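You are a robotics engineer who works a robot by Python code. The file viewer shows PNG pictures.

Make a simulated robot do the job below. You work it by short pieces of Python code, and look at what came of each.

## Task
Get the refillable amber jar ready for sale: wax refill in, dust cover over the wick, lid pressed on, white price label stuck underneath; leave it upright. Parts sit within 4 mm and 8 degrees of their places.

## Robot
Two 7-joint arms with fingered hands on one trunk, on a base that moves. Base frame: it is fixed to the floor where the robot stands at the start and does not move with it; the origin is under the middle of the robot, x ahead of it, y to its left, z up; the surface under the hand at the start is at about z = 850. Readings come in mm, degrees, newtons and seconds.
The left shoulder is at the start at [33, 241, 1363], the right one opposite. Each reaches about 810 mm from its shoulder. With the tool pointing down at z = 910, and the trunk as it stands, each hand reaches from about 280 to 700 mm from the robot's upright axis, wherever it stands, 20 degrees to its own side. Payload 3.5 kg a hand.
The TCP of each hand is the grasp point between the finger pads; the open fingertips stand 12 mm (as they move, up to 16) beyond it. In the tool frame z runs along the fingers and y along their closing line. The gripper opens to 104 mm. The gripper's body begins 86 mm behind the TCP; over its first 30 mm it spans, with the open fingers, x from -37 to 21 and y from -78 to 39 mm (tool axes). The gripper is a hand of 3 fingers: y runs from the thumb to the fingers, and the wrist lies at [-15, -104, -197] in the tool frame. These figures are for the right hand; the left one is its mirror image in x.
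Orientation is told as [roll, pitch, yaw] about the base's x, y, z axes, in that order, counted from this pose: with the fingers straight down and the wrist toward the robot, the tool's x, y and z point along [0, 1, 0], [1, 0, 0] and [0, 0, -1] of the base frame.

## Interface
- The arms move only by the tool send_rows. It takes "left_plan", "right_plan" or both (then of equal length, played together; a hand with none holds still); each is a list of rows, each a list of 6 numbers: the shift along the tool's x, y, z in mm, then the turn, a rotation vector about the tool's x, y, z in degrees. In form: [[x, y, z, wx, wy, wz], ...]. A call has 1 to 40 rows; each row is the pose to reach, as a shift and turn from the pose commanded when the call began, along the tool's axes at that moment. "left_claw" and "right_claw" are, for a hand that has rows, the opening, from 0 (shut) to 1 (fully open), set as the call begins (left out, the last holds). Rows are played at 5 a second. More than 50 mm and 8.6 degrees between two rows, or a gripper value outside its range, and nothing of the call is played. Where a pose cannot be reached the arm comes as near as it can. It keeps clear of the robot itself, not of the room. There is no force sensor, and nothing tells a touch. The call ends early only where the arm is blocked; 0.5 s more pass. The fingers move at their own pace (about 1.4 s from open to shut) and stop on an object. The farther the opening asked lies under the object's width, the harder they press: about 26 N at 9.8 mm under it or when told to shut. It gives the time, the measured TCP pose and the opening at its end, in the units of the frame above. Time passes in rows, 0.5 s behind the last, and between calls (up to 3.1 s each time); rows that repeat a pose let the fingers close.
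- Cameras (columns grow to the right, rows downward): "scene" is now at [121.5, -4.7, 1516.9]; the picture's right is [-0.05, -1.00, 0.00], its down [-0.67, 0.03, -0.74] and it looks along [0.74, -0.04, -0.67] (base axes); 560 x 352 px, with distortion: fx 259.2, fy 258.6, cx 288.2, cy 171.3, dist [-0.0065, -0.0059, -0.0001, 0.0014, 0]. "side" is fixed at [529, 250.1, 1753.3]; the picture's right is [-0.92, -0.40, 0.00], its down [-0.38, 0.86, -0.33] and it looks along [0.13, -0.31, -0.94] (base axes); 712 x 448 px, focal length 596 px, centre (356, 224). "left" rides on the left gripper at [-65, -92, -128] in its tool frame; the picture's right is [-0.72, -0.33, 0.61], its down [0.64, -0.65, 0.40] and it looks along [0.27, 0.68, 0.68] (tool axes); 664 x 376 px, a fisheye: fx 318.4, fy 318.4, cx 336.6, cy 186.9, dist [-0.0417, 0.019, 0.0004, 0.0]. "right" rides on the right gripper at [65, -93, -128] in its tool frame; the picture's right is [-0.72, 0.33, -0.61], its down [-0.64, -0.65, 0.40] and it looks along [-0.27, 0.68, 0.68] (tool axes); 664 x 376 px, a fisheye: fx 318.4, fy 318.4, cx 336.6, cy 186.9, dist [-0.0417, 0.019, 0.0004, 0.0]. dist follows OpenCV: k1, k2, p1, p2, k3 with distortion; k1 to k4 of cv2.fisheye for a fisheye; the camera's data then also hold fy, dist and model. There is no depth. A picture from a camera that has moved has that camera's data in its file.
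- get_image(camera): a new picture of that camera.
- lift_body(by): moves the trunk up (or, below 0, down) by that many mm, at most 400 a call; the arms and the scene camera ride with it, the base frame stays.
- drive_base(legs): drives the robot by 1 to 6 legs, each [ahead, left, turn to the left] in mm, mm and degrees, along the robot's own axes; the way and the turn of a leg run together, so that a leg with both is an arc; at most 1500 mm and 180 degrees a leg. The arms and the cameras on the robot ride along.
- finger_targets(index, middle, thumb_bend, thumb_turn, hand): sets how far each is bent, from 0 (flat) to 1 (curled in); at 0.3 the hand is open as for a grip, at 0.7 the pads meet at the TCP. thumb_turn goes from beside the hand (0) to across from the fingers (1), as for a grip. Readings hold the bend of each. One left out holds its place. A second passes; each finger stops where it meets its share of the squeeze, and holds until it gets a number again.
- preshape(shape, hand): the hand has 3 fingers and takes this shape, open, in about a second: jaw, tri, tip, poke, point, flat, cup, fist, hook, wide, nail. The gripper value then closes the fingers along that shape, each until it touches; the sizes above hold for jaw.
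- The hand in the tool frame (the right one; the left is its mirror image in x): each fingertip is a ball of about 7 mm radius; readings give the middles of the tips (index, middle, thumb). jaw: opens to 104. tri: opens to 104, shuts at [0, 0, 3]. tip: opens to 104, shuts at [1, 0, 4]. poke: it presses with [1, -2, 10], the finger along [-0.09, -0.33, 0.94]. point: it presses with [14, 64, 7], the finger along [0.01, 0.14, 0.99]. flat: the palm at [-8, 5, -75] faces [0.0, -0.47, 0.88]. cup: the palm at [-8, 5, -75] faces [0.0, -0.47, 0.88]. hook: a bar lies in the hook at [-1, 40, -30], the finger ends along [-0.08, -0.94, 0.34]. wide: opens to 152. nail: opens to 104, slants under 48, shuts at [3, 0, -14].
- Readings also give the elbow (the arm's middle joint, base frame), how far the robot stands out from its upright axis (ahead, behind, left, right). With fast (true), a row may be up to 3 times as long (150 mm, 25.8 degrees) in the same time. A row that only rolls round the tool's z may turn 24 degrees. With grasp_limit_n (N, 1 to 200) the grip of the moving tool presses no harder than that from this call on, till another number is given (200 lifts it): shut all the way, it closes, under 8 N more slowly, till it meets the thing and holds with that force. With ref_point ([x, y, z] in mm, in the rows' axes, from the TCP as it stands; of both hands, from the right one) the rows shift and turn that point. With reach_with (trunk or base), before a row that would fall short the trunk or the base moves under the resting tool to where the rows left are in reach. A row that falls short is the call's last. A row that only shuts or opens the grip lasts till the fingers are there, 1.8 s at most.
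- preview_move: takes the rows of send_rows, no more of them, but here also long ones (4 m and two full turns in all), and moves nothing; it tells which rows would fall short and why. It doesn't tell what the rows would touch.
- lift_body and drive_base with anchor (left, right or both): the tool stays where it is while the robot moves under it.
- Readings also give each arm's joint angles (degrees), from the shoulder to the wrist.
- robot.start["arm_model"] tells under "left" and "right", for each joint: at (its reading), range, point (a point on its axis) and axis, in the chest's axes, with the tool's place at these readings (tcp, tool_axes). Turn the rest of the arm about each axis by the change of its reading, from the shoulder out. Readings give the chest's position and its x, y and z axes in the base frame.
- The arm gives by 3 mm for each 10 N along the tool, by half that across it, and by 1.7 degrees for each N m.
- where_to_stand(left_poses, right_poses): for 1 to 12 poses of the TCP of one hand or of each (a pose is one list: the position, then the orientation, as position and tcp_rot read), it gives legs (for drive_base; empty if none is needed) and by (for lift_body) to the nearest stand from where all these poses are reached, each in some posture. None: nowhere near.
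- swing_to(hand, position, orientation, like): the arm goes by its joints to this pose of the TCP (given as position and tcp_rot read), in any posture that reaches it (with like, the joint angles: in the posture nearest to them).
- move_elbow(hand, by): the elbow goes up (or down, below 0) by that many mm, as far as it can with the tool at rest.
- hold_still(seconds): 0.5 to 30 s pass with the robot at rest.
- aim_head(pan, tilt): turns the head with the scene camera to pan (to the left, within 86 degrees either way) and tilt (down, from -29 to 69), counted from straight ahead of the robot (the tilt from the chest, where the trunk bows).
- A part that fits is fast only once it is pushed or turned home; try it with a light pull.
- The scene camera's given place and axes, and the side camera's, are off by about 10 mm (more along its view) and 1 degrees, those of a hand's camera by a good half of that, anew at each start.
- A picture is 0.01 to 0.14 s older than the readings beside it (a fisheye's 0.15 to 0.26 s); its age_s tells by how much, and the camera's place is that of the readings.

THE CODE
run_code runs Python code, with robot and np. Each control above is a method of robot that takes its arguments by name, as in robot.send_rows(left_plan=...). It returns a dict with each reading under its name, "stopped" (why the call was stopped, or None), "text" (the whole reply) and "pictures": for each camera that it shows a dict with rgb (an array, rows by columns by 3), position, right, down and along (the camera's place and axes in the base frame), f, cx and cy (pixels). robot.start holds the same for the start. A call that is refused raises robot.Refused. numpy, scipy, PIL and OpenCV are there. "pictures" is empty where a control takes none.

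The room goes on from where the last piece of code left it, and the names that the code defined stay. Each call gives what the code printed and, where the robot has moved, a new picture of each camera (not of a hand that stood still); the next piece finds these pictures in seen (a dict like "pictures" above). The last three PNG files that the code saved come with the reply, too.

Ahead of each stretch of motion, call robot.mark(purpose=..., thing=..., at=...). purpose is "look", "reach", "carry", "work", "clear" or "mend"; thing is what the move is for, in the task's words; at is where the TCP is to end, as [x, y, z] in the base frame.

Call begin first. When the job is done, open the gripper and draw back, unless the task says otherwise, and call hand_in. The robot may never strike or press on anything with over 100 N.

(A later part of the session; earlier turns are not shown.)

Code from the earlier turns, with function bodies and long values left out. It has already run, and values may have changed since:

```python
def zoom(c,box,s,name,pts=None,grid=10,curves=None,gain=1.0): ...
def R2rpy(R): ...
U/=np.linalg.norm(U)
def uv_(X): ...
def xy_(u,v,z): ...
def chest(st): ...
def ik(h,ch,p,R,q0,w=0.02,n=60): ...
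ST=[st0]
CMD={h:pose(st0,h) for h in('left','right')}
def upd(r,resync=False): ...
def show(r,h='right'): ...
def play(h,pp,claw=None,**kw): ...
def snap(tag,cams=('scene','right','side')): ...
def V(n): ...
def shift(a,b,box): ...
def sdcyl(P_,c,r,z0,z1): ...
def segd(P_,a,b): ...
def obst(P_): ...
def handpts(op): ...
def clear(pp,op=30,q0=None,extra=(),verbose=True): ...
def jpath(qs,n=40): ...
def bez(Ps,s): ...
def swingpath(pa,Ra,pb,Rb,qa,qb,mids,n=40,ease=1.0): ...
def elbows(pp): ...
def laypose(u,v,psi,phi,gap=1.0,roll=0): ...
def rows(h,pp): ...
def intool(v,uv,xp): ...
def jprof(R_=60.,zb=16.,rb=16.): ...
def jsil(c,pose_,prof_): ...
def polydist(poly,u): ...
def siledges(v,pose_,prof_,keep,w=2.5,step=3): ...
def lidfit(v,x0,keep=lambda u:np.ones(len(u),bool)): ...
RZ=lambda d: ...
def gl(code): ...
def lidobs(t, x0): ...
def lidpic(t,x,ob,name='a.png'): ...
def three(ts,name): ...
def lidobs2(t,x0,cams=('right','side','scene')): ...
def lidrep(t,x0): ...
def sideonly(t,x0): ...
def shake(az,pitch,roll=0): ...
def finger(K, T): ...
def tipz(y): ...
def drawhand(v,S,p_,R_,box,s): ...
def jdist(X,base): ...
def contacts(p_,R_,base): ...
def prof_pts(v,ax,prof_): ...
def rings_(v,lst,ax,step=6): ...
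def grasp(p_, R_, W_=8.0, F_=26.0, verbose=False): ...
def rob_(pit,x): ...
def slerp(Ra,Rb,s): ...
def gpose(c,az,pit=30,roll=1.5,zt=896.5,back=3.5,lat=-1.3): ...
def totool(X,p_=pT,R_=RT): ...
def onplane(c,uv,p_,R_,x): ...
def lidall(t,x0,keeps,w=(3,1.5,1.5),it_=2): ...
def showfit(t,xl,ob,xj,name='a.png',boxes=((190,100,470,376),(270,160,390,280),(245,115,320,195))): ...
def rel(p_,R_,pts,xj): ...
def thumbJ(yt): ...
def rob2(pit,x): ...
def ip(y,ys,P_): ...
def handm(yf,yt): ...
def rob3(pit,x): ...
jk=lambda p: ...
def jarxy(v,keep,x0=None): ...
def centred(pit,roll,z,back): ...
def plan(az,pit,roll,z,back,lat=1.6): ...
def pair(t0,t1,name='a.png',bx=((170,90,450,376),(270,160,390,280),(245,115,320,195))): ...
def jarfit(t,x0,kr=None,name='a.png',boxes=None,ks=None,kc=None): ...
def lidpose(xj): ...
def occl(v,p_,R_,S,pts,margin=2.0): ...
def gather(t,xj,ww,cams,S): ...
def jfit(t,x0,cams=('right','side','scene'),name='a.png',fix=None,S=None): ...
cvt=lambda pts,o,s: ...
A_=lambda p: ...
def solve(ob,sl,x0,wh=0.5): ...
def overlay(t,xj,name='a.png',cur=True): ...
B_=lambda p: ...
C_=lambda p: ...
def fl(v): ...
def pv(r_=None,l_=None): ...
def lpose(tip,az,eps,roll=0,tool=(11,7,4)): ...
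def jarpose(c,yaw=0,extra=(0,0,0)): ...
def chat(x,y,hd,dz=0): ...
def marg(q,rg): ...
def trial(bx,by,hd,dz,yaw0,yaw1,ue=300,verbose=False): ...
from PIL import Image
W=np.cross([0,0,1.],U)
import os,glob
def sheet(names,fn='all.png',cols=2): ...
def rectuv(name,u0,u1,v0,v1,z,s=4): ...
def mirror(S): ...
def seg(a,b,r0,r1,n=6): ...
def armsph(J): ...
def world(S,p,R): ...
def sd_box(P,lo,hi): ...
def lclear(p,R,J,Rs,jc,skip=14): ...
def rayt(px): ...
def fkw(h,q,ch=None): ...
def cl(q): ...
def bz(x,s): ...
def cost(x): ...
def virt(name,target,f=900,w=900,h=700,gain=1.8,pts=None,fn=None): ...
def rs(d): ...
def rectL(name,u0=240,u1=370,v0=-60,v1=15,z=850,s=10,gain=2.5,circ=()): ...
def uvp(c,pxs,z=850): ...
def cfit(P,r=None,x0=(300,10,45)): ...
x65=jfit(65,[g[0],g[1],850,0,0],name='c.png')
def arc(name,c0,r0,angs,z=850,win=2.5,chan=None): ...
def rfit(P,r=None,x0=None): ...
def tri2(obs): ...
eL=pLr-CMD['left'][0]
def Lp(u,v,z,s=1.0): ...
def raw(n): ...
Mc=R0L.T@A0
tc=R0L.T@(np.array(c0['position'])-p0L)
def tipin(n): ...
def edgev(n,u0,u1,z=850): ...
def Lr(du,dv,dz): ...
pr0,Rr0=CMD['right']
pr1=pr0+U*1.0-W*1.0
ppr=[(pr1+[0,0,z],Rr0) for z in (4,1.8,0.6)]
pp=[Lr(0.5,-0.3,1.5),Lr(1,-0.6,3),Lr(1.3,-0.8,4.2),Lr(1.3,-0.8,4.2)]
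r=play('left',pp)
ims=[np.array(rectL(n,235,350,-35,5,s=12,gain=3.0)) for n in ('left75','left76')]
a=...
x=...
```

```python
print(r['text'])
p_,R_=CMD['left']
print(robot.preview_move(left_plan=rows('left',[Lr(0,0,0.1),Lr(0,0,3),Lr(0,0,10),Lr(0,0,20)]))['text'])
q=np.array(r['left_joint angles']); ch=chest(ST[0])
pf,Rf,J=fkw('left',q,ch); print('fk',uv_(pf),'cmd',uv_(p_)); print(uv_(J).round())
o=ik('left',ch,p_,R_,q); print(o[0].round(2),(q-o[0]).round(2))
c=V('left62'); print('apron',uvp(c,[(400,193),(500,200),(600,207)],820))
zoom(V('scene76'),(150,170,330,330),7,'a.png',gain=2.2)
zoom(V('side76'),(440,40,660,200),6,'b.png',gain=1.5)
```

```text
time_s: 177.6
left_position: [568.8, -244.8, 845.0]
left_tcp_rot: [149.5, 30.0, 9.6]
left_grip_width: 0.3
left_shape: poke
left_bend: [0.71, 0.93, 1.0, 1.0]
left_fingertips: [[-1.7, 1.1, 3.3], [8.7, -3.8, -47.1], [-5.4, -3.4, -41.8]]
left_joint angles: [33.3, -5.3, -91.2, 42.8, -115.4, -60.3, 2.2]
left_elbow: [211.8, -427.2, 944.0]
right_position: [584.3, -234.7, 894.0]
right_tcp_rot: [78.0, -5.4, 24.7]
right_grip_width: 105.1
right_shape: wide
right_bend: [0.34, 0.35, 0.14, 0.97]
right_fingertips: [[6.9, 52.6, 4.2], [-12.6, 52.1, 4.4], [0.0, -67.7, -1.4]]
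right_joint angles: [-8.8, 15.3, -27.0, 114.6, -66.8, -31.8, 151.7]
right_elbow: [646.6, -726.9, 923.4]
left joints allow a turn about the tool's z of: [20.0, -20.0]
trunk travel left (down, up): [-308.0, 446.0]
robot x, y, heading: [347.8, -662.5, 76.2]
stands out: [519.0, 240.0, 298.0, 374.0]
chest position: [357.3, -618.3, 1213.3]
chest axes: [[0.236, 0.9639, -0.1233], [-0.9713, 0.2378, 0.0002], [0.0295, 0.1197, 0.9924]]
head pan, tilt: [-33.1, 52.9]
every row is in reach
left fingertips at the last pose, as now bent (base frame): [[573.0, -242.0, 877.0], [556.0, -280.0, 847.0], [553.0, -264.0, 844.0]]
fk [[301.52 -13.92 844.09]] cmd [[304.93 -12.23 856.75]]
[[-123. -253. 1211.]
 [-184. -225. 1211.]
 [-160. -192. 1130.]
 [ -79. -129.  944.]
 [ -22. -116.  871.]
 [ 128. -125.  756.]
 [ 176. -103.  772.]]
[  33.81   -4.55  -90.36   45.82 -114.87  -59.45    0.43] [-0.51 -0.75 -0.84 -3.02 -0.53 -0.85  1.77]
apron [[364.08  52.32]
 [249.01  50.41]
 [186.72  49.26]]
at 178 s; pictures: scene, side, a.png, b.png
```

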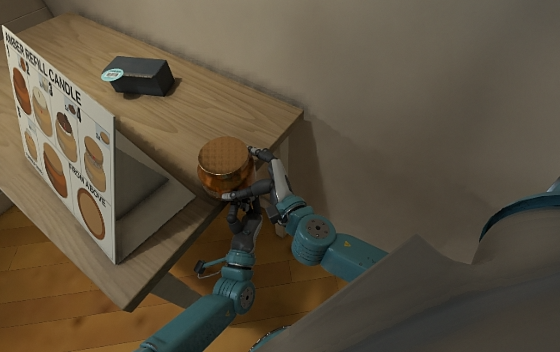

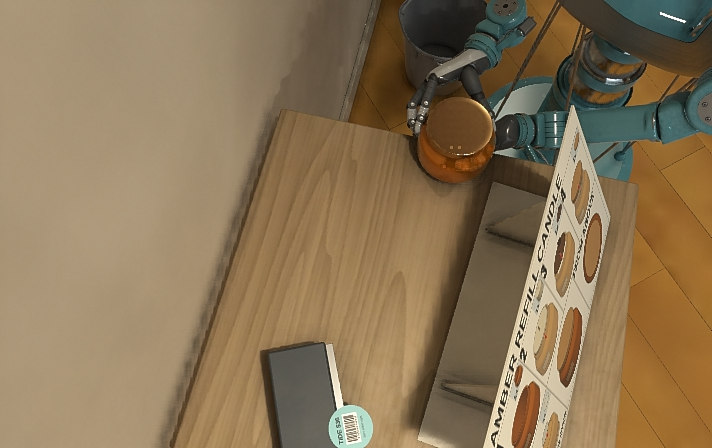

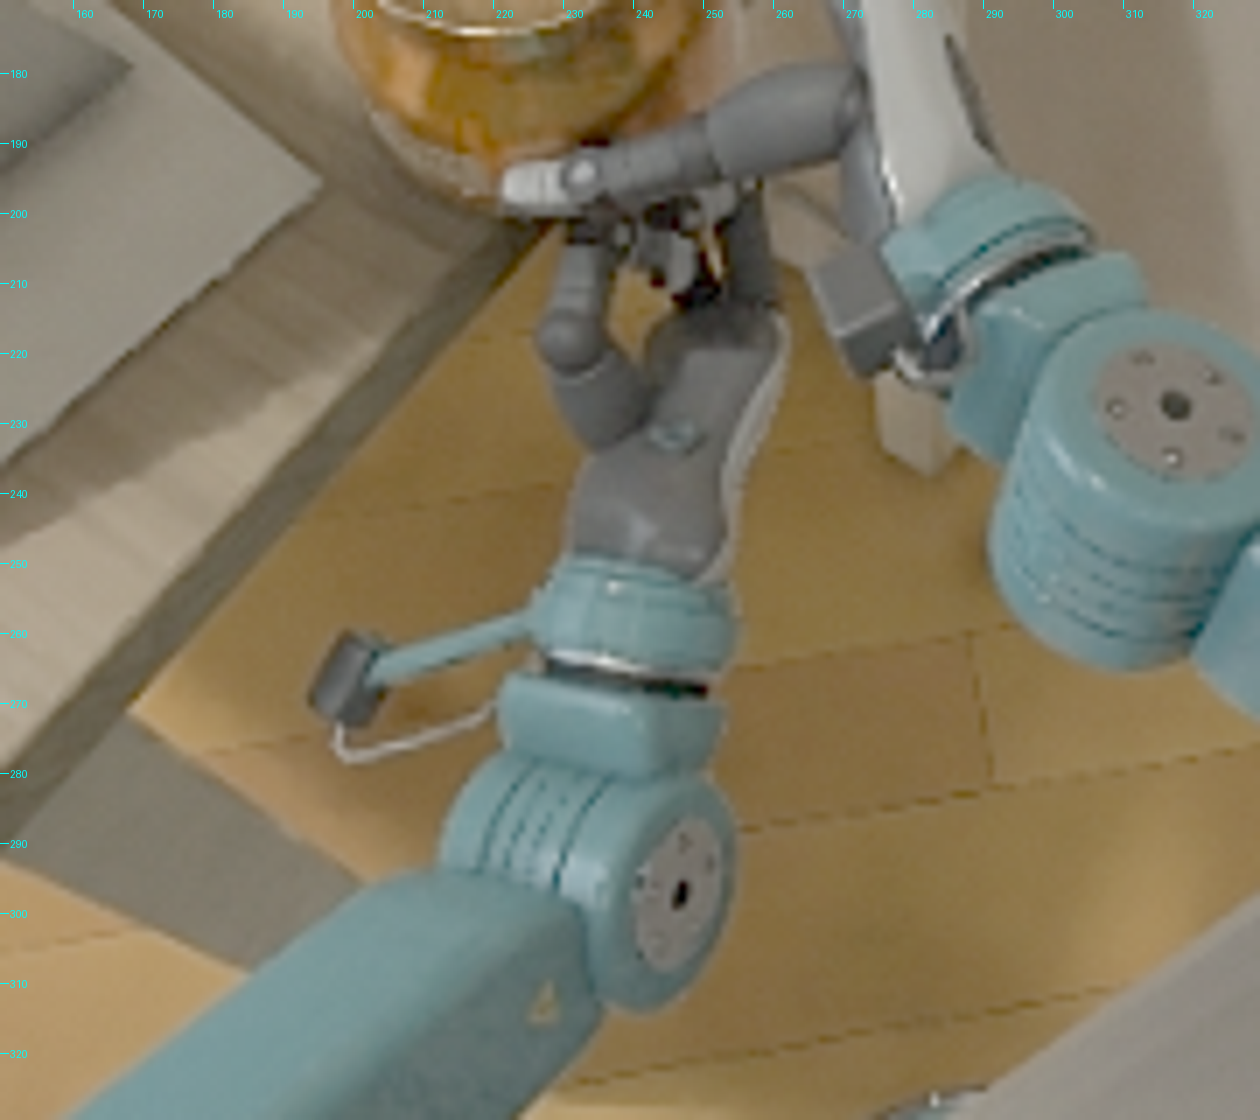

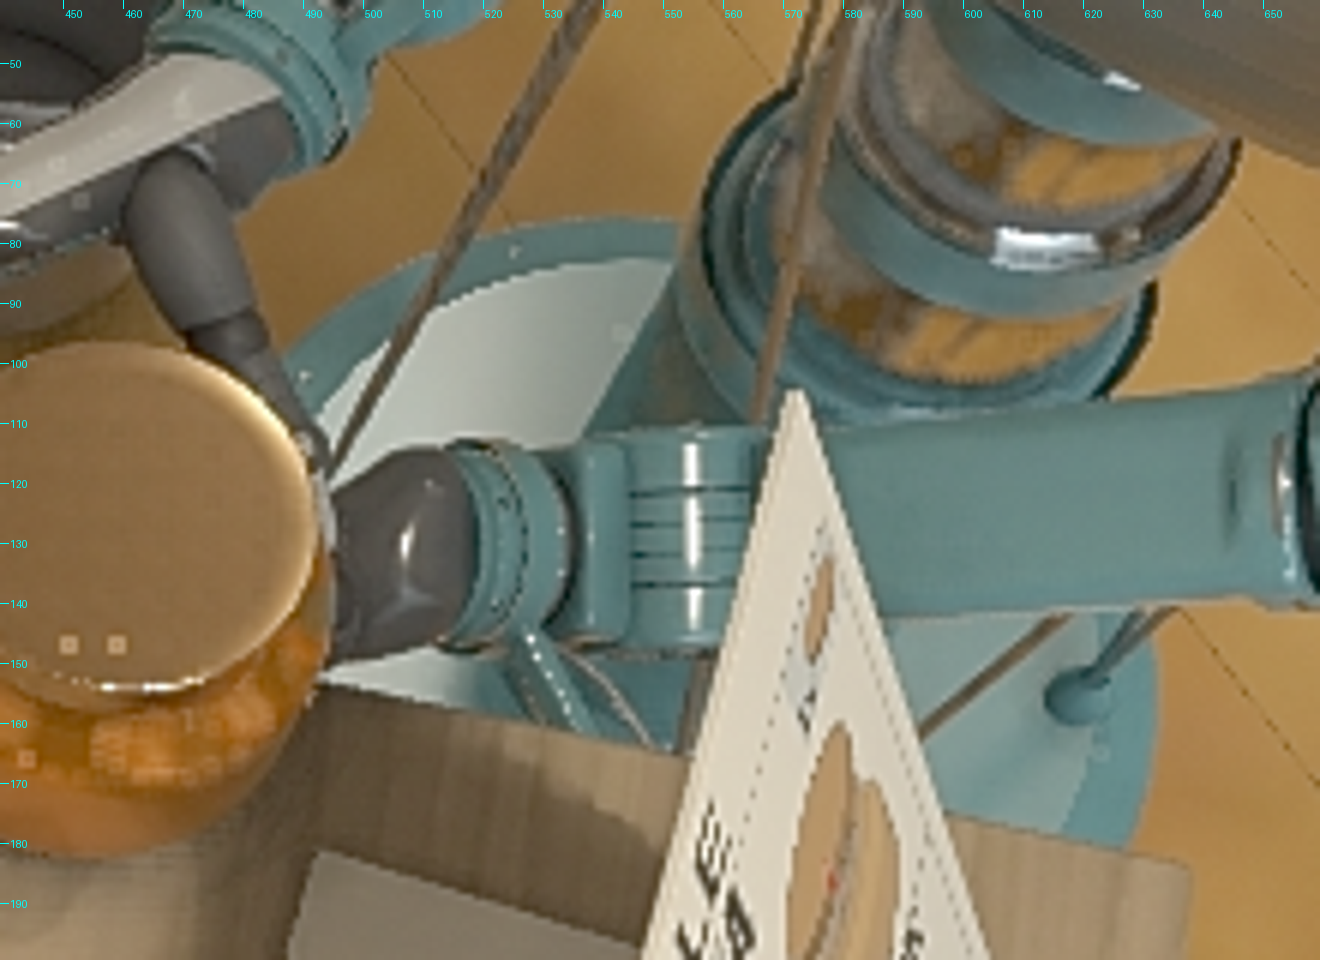

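```python
p_,R_=CMD['left']; pr2,Rr2=CMD['right']
ppl=[Lr(0,0,0.7),Lr(0,0,1.4),Lr(0,0,2),Lr(0,0,2)]
ppr=[(pr2+[0,0,z],Rr2) for z in (1.5,3,4.2,4.2)]
robot.mark(purpose='work',thing='white price label',at=[float(x) for x in xy_(302,-12,848).round()])
r=robot.send_rows(left_plan=rows('left',ppl),right_plan=rows('right',ppr))
CMD['left']=ppl[-1]; CMD['right']=ppr[-1]; upd(r); show(r,'left'); show(r,'right')
snap('77',cams=('left','side','scene','right'))
ims=[np.array(rectL(n,235,350,-35,5,s=12,gain=3.0)) for n in ('left76','left77')]
Image.fromarray(np.vstack(ims)).save('a.png')
a=[np.array(Image.fromarray(V(n)['rgb']).crop((305,215,395,305)).resize((810,810),Image.BICUBIC)).astype(float)*3 for n in ('left76','left77')]
Image.fromarray(np.clip(np.hstack(a),0,255).astype(np.uint8)).save('b.png')
x=jfit(77,[569.7,-215.6,851,-1.5,-1],name='d.png'); print(uv_(x[:3])); os.remove('d.png')
```

```text
t 179.4 stopped None | left [ 568.6 -245.   845.2] uv [302.05 -12.33 845.2 ] rot [149.6, 30.4, 9.5] w 0.3 err [ -2.82  -0.61 -13.55] [-0.39  1.17 -0.36]
   q [33.3, -4.8, -91.1, 43.7, -115.3, -59.8, 1.8] elbow [ -82. -128.  945.] tips [[-1.7, 1.1, 3.3], [8.7, -3.8, -47.1], [-5.4, -3.4, -41.8]] bend [0.71, 0.93, 1.0, 1.0] chest [357.4, -618.3, 1213.3]
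t 179.4 stopped None | right [ 582.1 -235.1  896.5] uv [317.11  -5.02 896.5 ] rot [78.0, -5.5, 24.6] w 105.0 err [0.26 0.56 0.77] [ 0.    0.22 -0.04]
   q [-8.9, 15.3, -27.2, 115.3, -66.1, -32.2, 150.7] elbow [ 294. -500.  921.] tips [[6.2, 53.2, 4.5], [-12.6, 52.1, 4.4], [-1.8, -67.9, -2.4]] bend [0.34, 0.35, 0.14, 0.98] chest [357.4, -618.3, 1213.3]
77 ('right', 'side', 'scene') bottom [ 569.9 -216.8  850.2] txy [-0.  -1.4] tilt 1.4 toward 179 low edge 849.0 handoff [-0.9 -0.2  3.3] rms 0.50
[[308.41  15.15 850.21]]
at 179 s; pictures: scene, right, side, a.png, b.png
```

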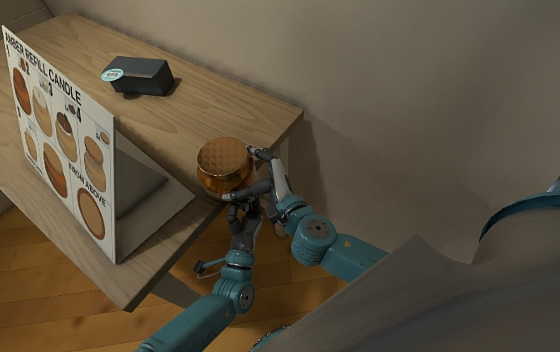

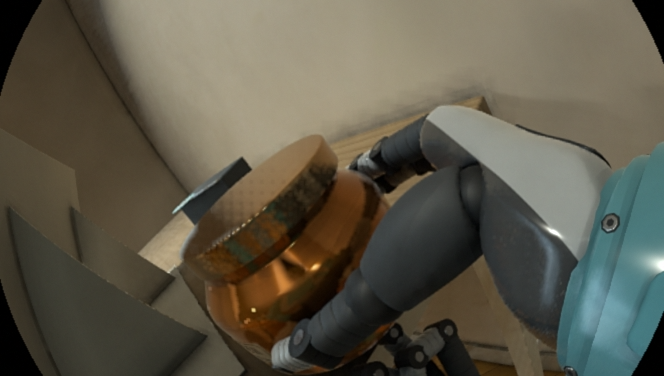

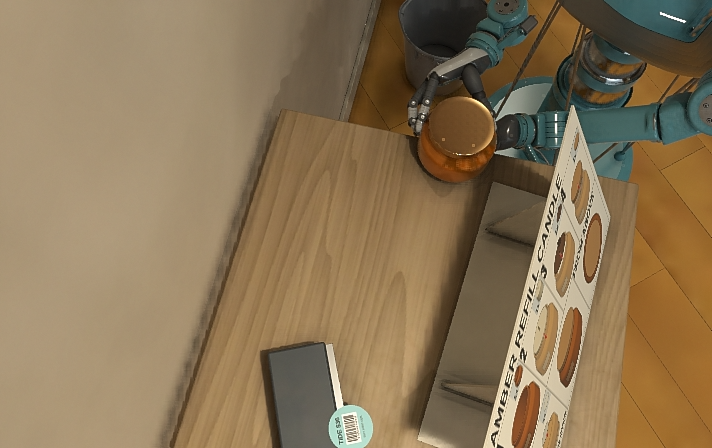

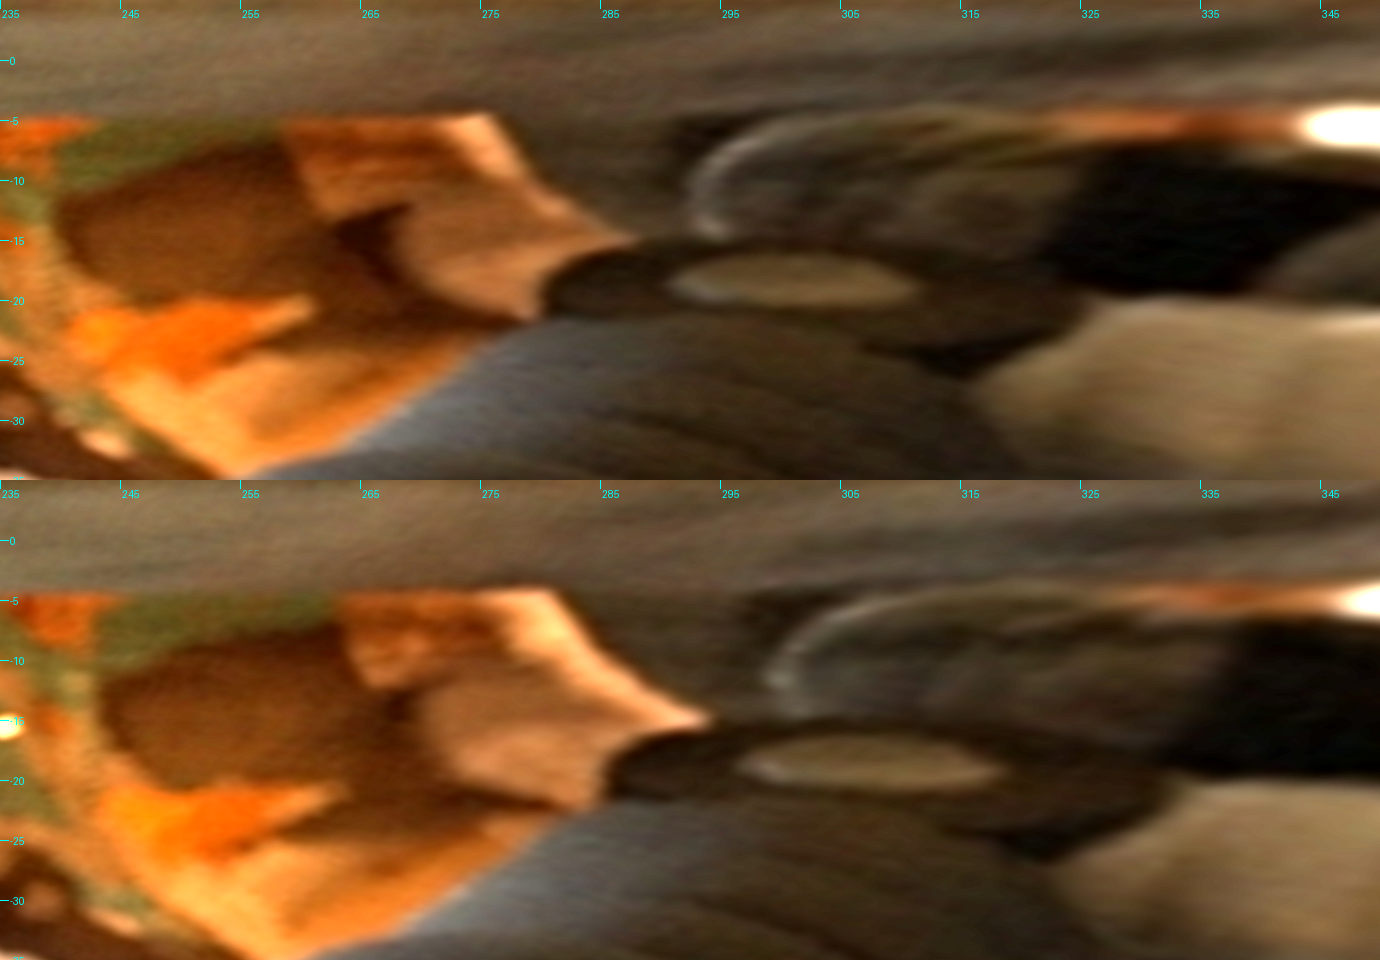

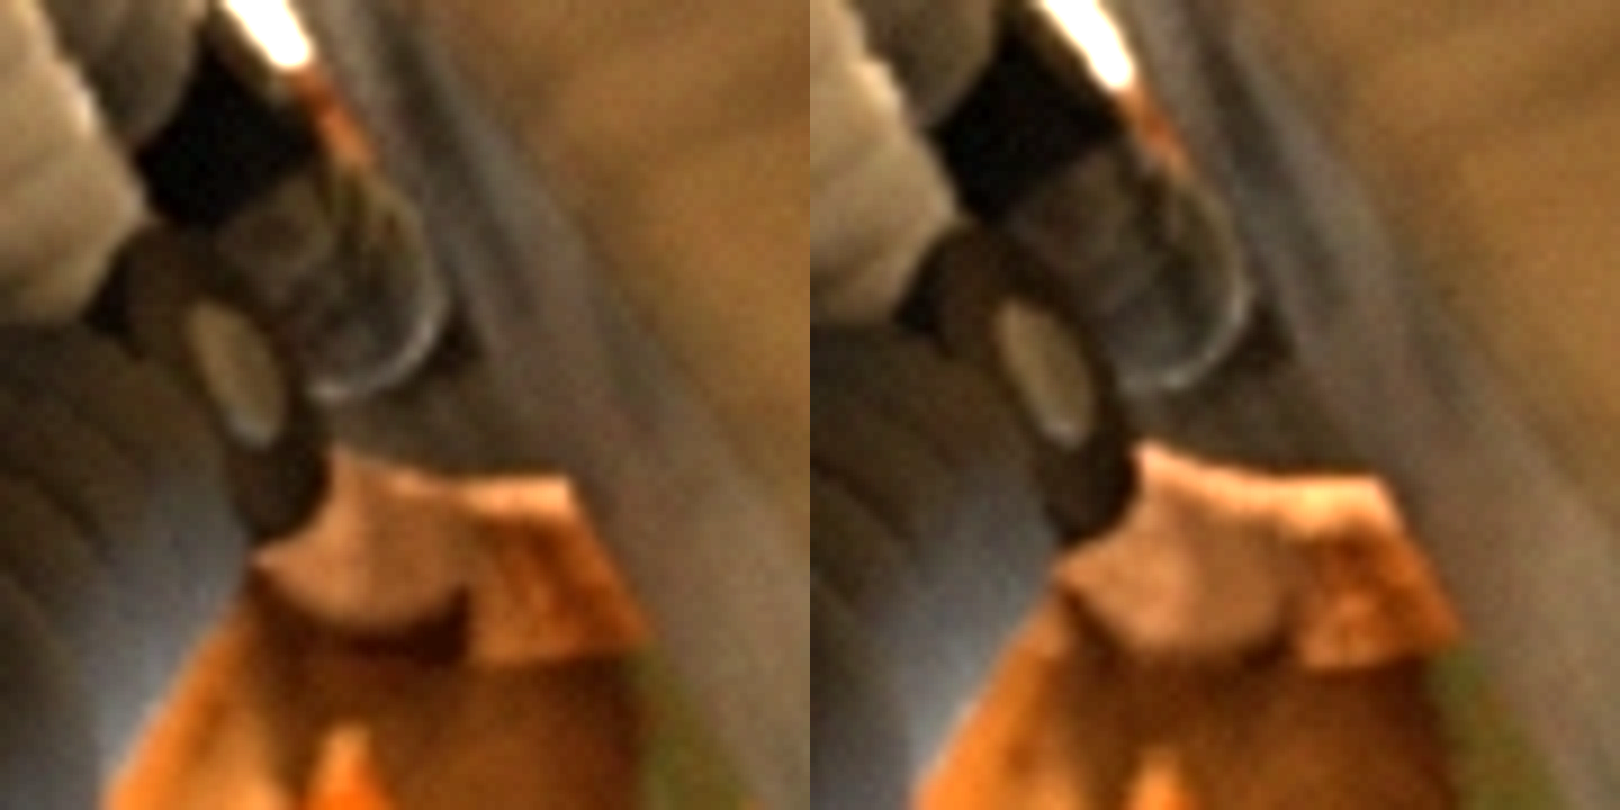

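```python
p_,R_=CMD['left']
ppl=[Lr(-0.5,0,-5),Lr(-1,-0.4,-11),Lr(-1.5,-0.8,-16),Lr(-2,-1.0,-19.5),Lr(-2,-1.0,-19.5),Lr(-2,-1.0,-19.5)]
ppr=[(pr2+[0,0,z],Rr2) for z in (4.2,4.2,2.5,1,0,0)]
robot.mark(purpose='mend',thing='white price label',at=[float(x) for x in (ppl[-1][0]+eL).round()])
r=robot.send_rows(left_plan=rows('left',ppl),right_plan=rows('right',ppr))
CMD['left']=ppl[-1]; CMD['right']=ppr[-1]; upd(r); show(r,'left'); show(r,'right')
snap('78',cams=('left','side','scene','right'))
ims=[np.array(rectL(n,235,350,-35,5,s=12,gain=3.0)) for n in ('left68','left78')]
Image.fromarray(np.vstack(ims)).save('a.png')
a=[np.array(Image.fromarray(V(n)['rgb']).crop((305,215,395,305)).resize((810,810),Image.BICUBIC)).astype(float)*3 for n in ('left68','left78')]
Image.fromarray(np.clip(np.hstack(a),0,255).astype(np.uint8)).save('b.png')
x=jfit(78,x65,name='d.png'); print(uv_(x[:3])); os.remove('d.png')
```

```text
t 181.3 stopped None | left [ 571.3 -247.2  839.2] uv [304.31 -14.98 839.2 ] rot [150.1, 29.0, 10.1] w 0.3 err [ 1.67 -1.47 -0.05] [ 0.28 -0.13 -0.01]
   q [33.2, -10.0, -92.4, 32.9, -116.9, -64.4, 7.2] elbow [ -59. -141.  949.] tips [[-2.7, -2.1, 1.3], [8.7, -3.8, -47.1], [-5.8, -4.7, -42.1]] bend [0.72, 0.93, 1.0, 1.0] chest [357.5, -619.7, 1213.7]
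t 181.3 stopped None | right [ 582.9 -236.4  892.5] uv [317.66  -6.44 892.5 ] rot [78.1, -5.5, 24.6] w 105.4 err [ 1.06 -0.74  0.97] [ 0.09  0.26 -0.03]
   q [-9.1, 14.9, -26.9, 114.4, -67.4, -31.5, 151.9] elbow [ 291. -504.  918.] tips [[6.3, 52.7, 3.2], [-12.2, 51.6, 4.3], [1.5, -66.0, -1.5]] bend [0.34, 0.36, 0.14, 0.96] chest [357.5, -619.7, 1213.7]
78 ('right', 'side', 'scene') bottom [ 568.4 -217.7  848.9] txy [-0.   0.1] tilt 0.1 toward 12 low edge 848.8 handoff [-1.9 -3.2  2.8] rms 0.49
[[306.74  14.6  848.93]]
at 181 s; pictures: scene, right, left, side, a.png, b.png
```

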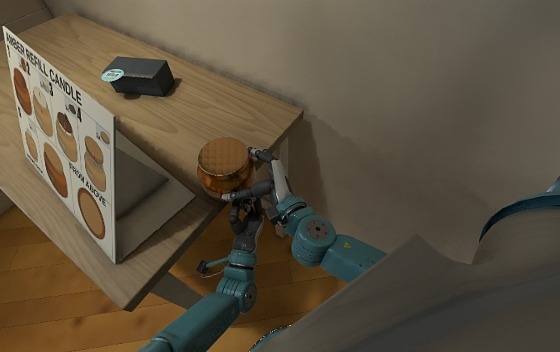

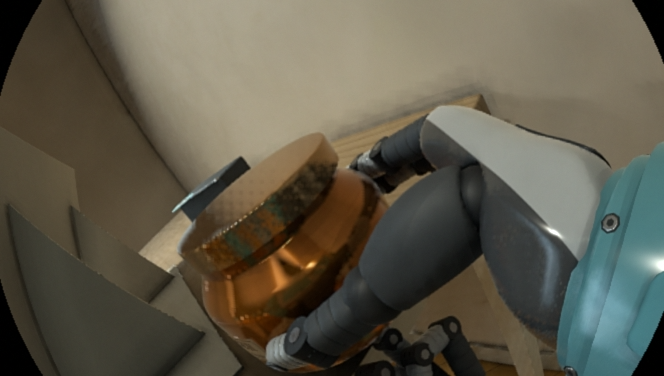

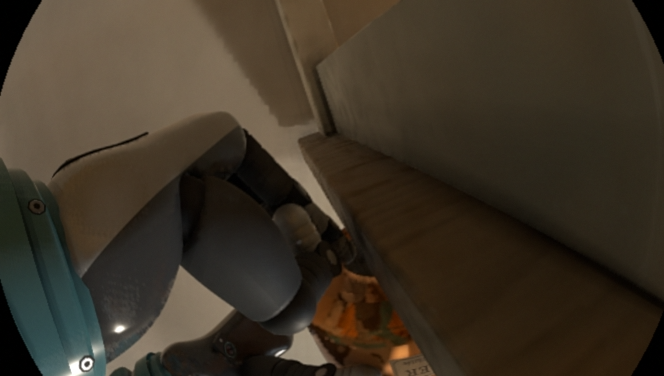

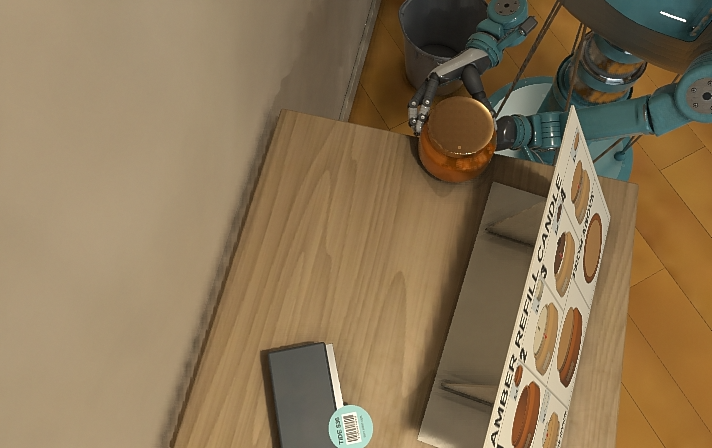

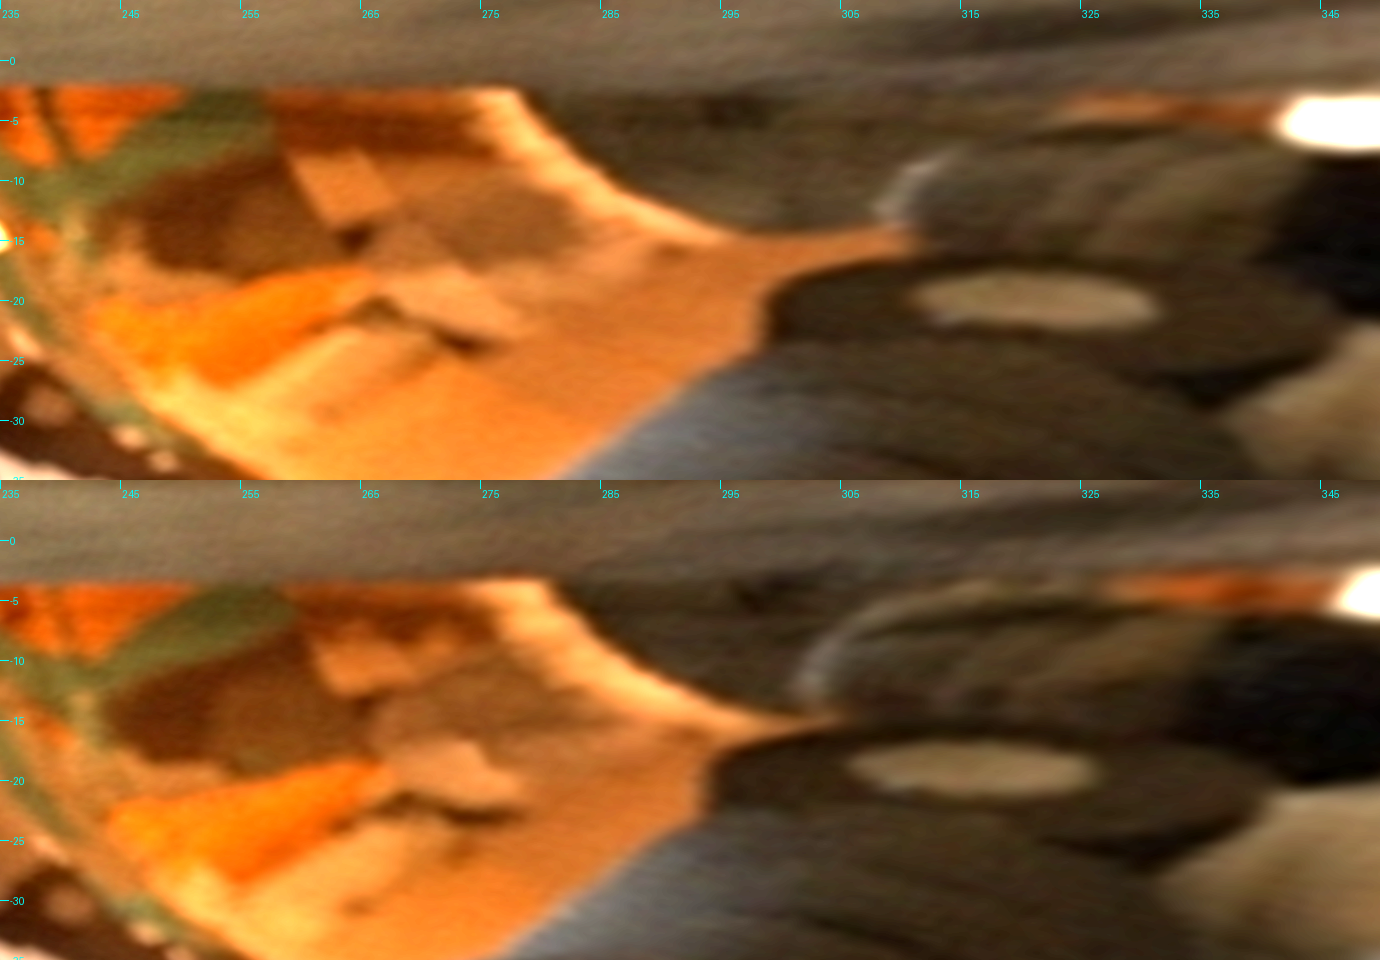

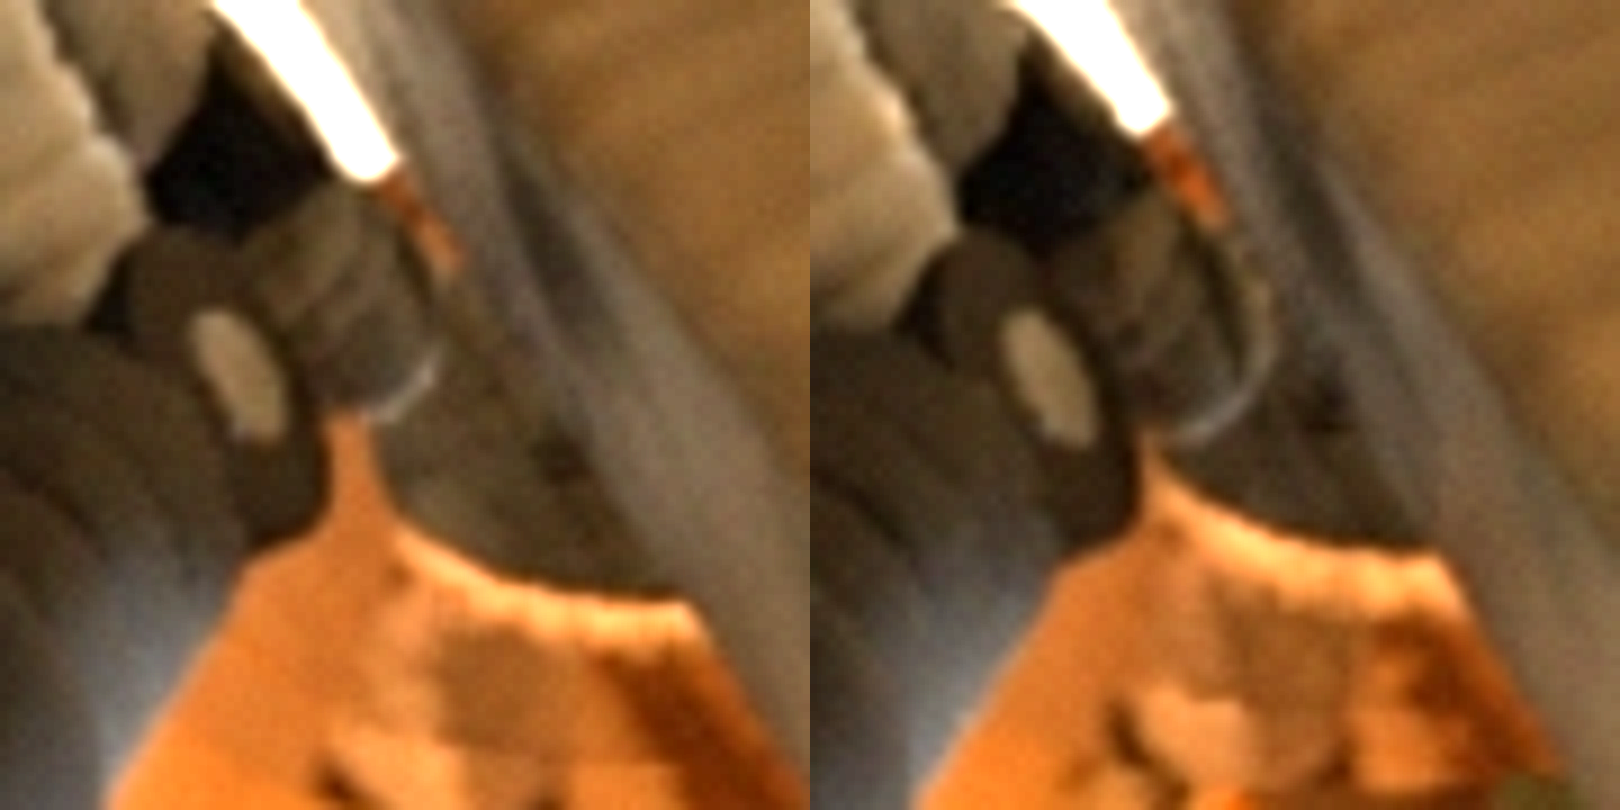

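```python
p_,R_=CMD['left']
pp=[Lr(0,-2.0,0),Lr(0,-2.2,1.5),Lr(0,-2.2,3.5),Lr(0,-2.2,5.5),Lr(0,-2.2,6.5),Lr(0,-2.2,6.5)]
robot.mark(purpose='work',thing='white price label',at=[float(x) for x in (pp[-1][0]+eL).round()])
r=play('left',pp); show(r,'right')
snap('79',cams=('left','side','scene','right'))
ims=[np.array(rectL(n,235,350,-35,5,s=12,gain=3.0)) for n in ('left78','left79')]
Image.fromarray(np.vstack(ims)).save('a.png')
a=[np.array(Image.fromarray(V(n)['rgb']).crop((305,215,395,305)).resize((810,810),Image.BICUBIC)).astype(float)*3 for n in ('left78','left79')]
Image.fromarray(np.clip(np.hstack(a),0,255).astype(np.uint8)).save('b.png')
```

```text
t 182.7 stopped None | left [ 569.6 -248.7  843.5] uv [302.37 -16.15 843.5 ] rot [149.8, 29.1, 10.2] w 0.3 err [-0.43 -0.8  -2.25] [ 0.   -0.08  0.24]
   q [33.1, -7.3, -91.6, 39.0, -116.0, -62.4, 3.9] elbow [ -73. -136.  944.] tips [[-1.7, 0.9, 3.1], [8.7, -3.8, -47.1], [-6.3, -2.6, -41.0]] bend [0.71, 0.93, 1.0, 1.0] chest [357.6, -619.4, 1213.6]
t 182.7 stopped None | right [ 582.7 -236.3  892.9] uv [317.48  -6.31 892.9 ] rot [78.1, -5.5, 24.6] w 105.4 err [ 0.86 -0.64  1.37] [ 0.09  0.26 -0.03]
   q [-9.1, 15.0, -26.9, 114.6, -67.2, -31.6, 151.8] elbow [ 291. -504.  918.] tips [[6.3, 52.7, 3.2], [-12.2, 51.6, 4.3], [-0.3, -67.1, -2.0]] bend [0.34, 0.36, 0.14, 0.97] chest [357.6, -619.4, 1213.6]
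at 183 s; pictures: scene, left, side, a.png, b.png
```

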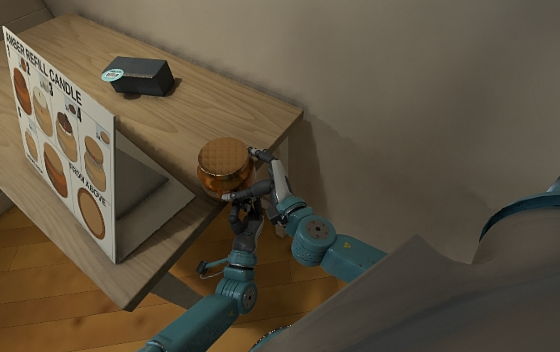

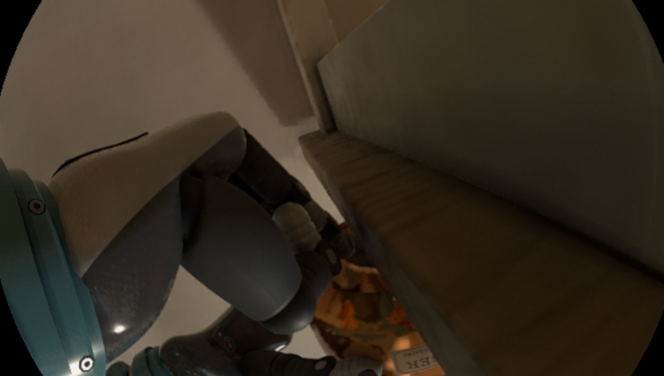

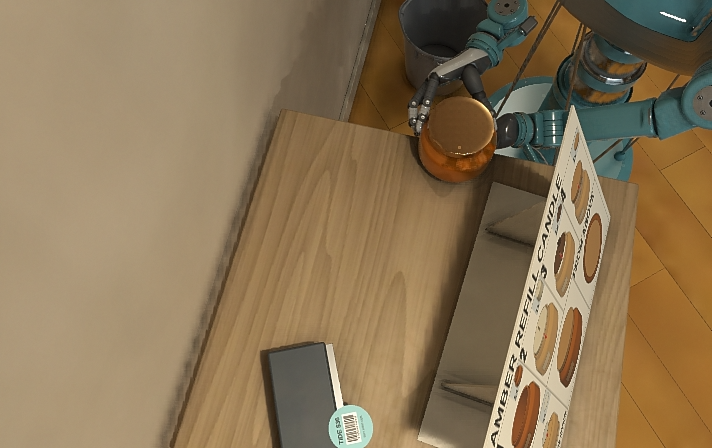

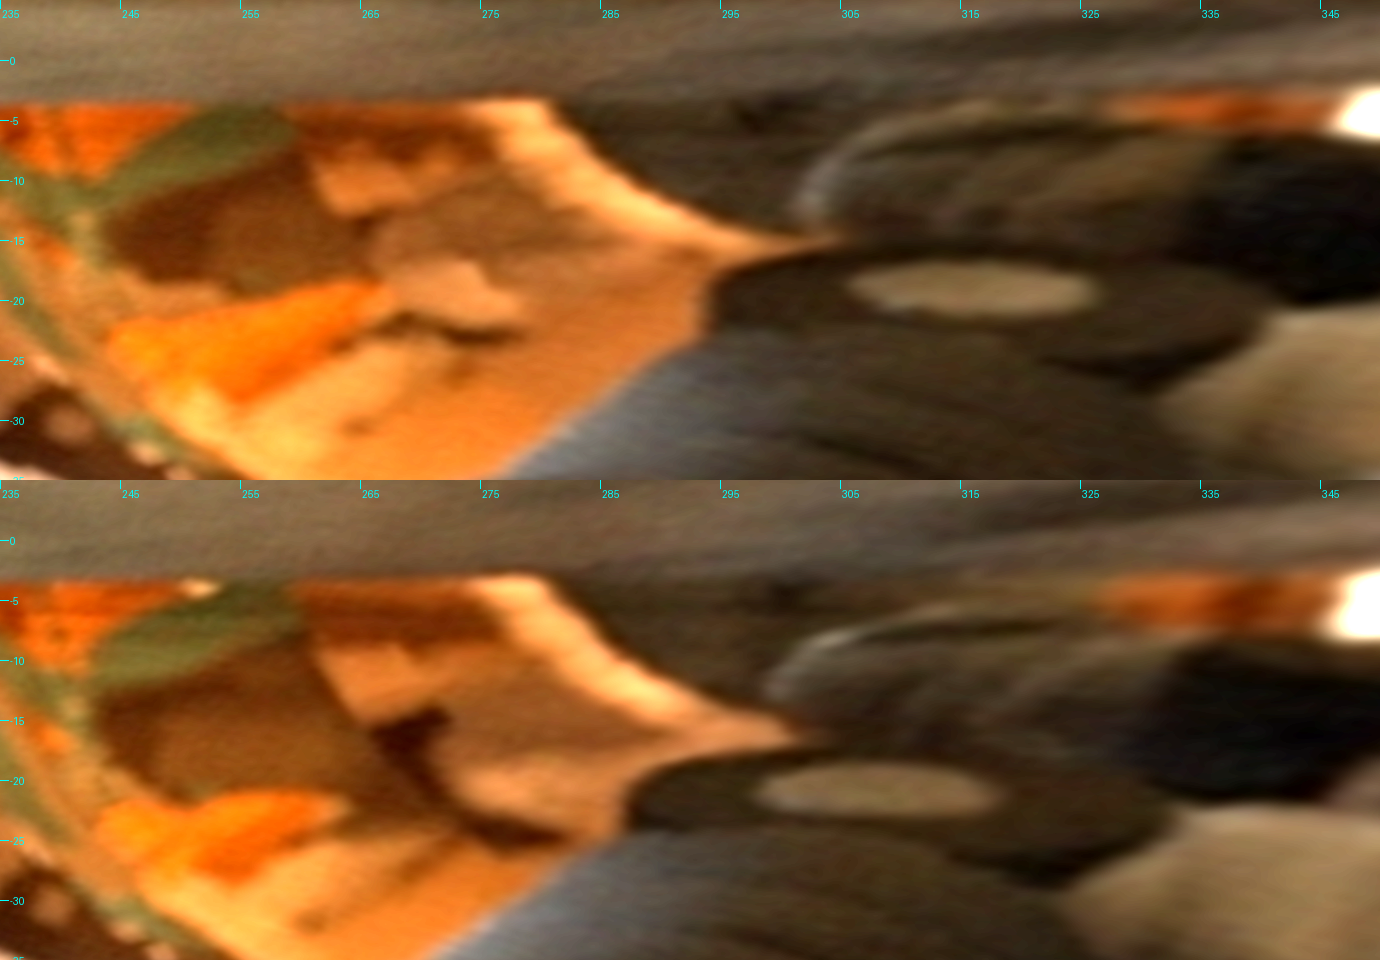

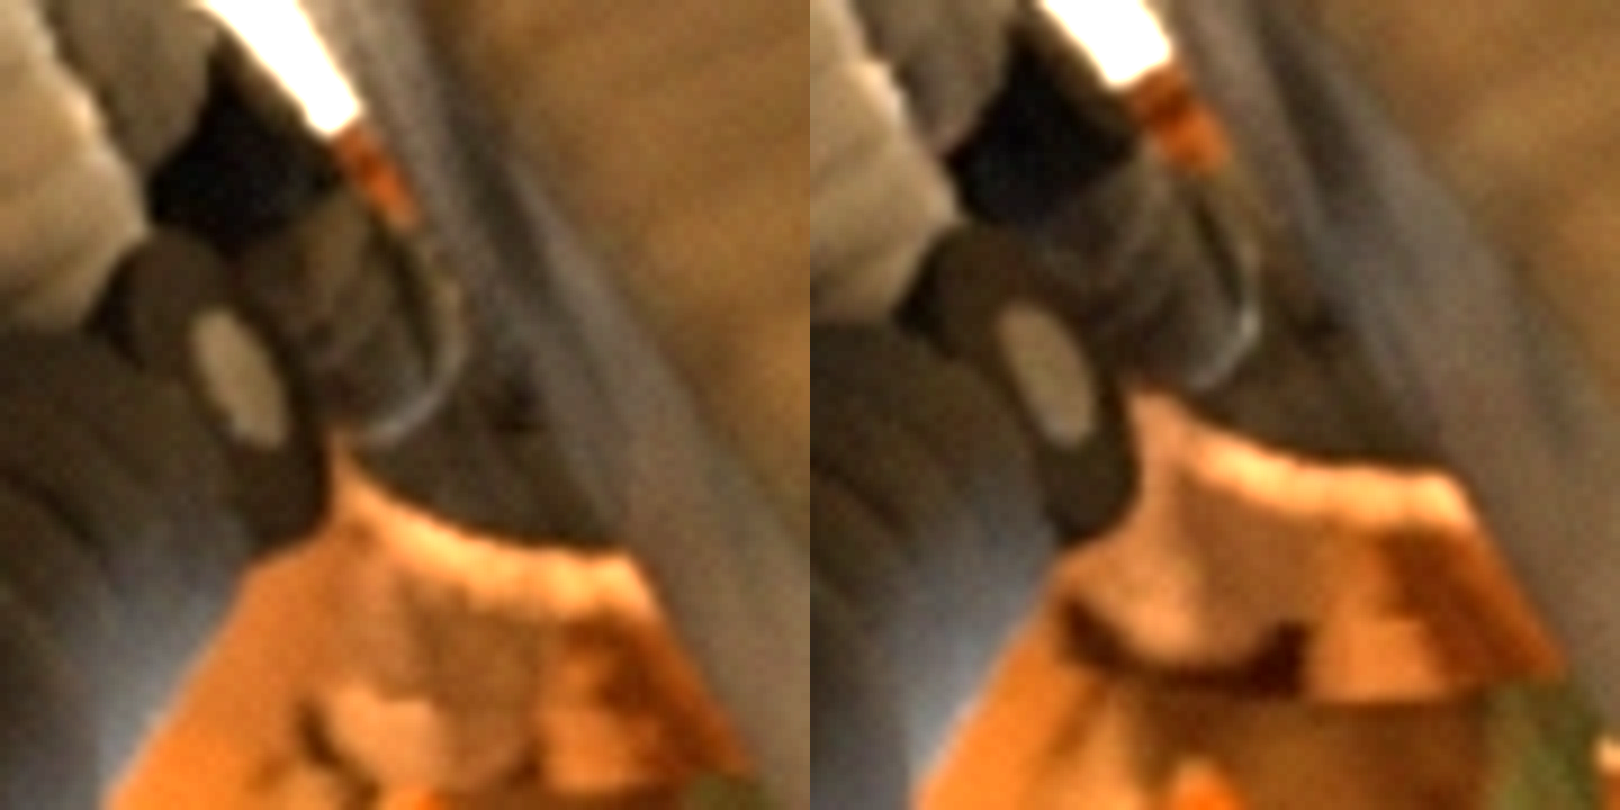

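```python
p_,R_=CMD['left']
ppl=[Lr(0,0,0),Lr(0,0,0.5),Lr(0.3,0,1.7),Lr(0.6,0,3),Lr(0.6,0,3)]
ppr=[(pr2+[0,0,z],Rr2) for z in (2,4.5,6,6.5,6.5)]
robot.mark(purpose='mend',thing='white price label',at=[float(x) for x in (ppl[-1][0]+eL).round()])
r=robot.send_rows(left_plan=rows('left',ppl),right_plan=rows('right',ppr))
CMD['left']=ppl[-1]; CMD['right']=ppr[-1]; upd(r); show(r,'left'); show(r,'right')
snap('80',cams=('left','side','scene','right'))
ims=[np.array(rectL(n,235,350,-35,5,s=12,gain=3.0)) for n in ('left79','left80')]
Image.fromarray(np.vstack(ims)).save('a.png')
a=[np.array(Image.fromarray(V(n)['rgb']).crop((305,215,395,305)).resize((810,810),Image.BICUBIC)).astype(float)*3 for n in ('left79','left80')]
Image.fromarray(np.clip(np.hstack(a),0,255).astype(np.uint8)).save('b.png')
x=jfit(80,[569.7,-215.6,852,-2,-1.5],name='d.png'); print(uv_(x[:3])); os.remove('d.png')
```

```text
t 184.9 stopped None | left [ 570.1 -249.6  842.9] uv [302.7  -17.12 842.9 ] rot [149.8, 29.3, 10.1] w 0.3 err [-0.52 -1.81 -5.85] [-0.03  0.12  0.14]
   q [33.1, -7.2, -91.6, 39.3, -116.0, -62.2, 3.7] elbow [ -69. -138.  945.] tips [[-2.1, 0.4, 2.9], [8.7, -3.8, -47.1], [-6.3, -2.6, -41.0]] bend [0.71, 0.93, 1.0, 1.0] chest [357.7, -619.3, 1213.7]
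t 184.9 stopped None | right [ 581.9 -235.   900.5] uv [316.93  -4.88 900.5 ] rot [77.9, -5.8, 24.6] w 101.7 err [0.06 0.66 2.47] [ 0.03 -0.09 -0.05]
   q [-8.7, 15.4, -27.2, 115.8, -64.9, -32.5, 149.3] elbow [ 292. -502.  919.] tips [[6.1, 53.0, 4.3], [-12.1, 51.9, 4.5], [-0.8, -66.8, -0.5]] bend [0.34, 0.35, 0.34, 0.97] chest [357.7, -619.3, 1213.7]
80 ('right', 'side', 'scene') bottom [ 570.6 -217.5  852.7] txy [-3.1 -2.9] tilt 4.3 toward 133 low edge 848.8 handoff [-1.1 -0.1  2.6] rms 0.50
[[308.92  14.35 852.7 ]]
at 185 s; pictures: scene, right, side, a.png, b.png
```

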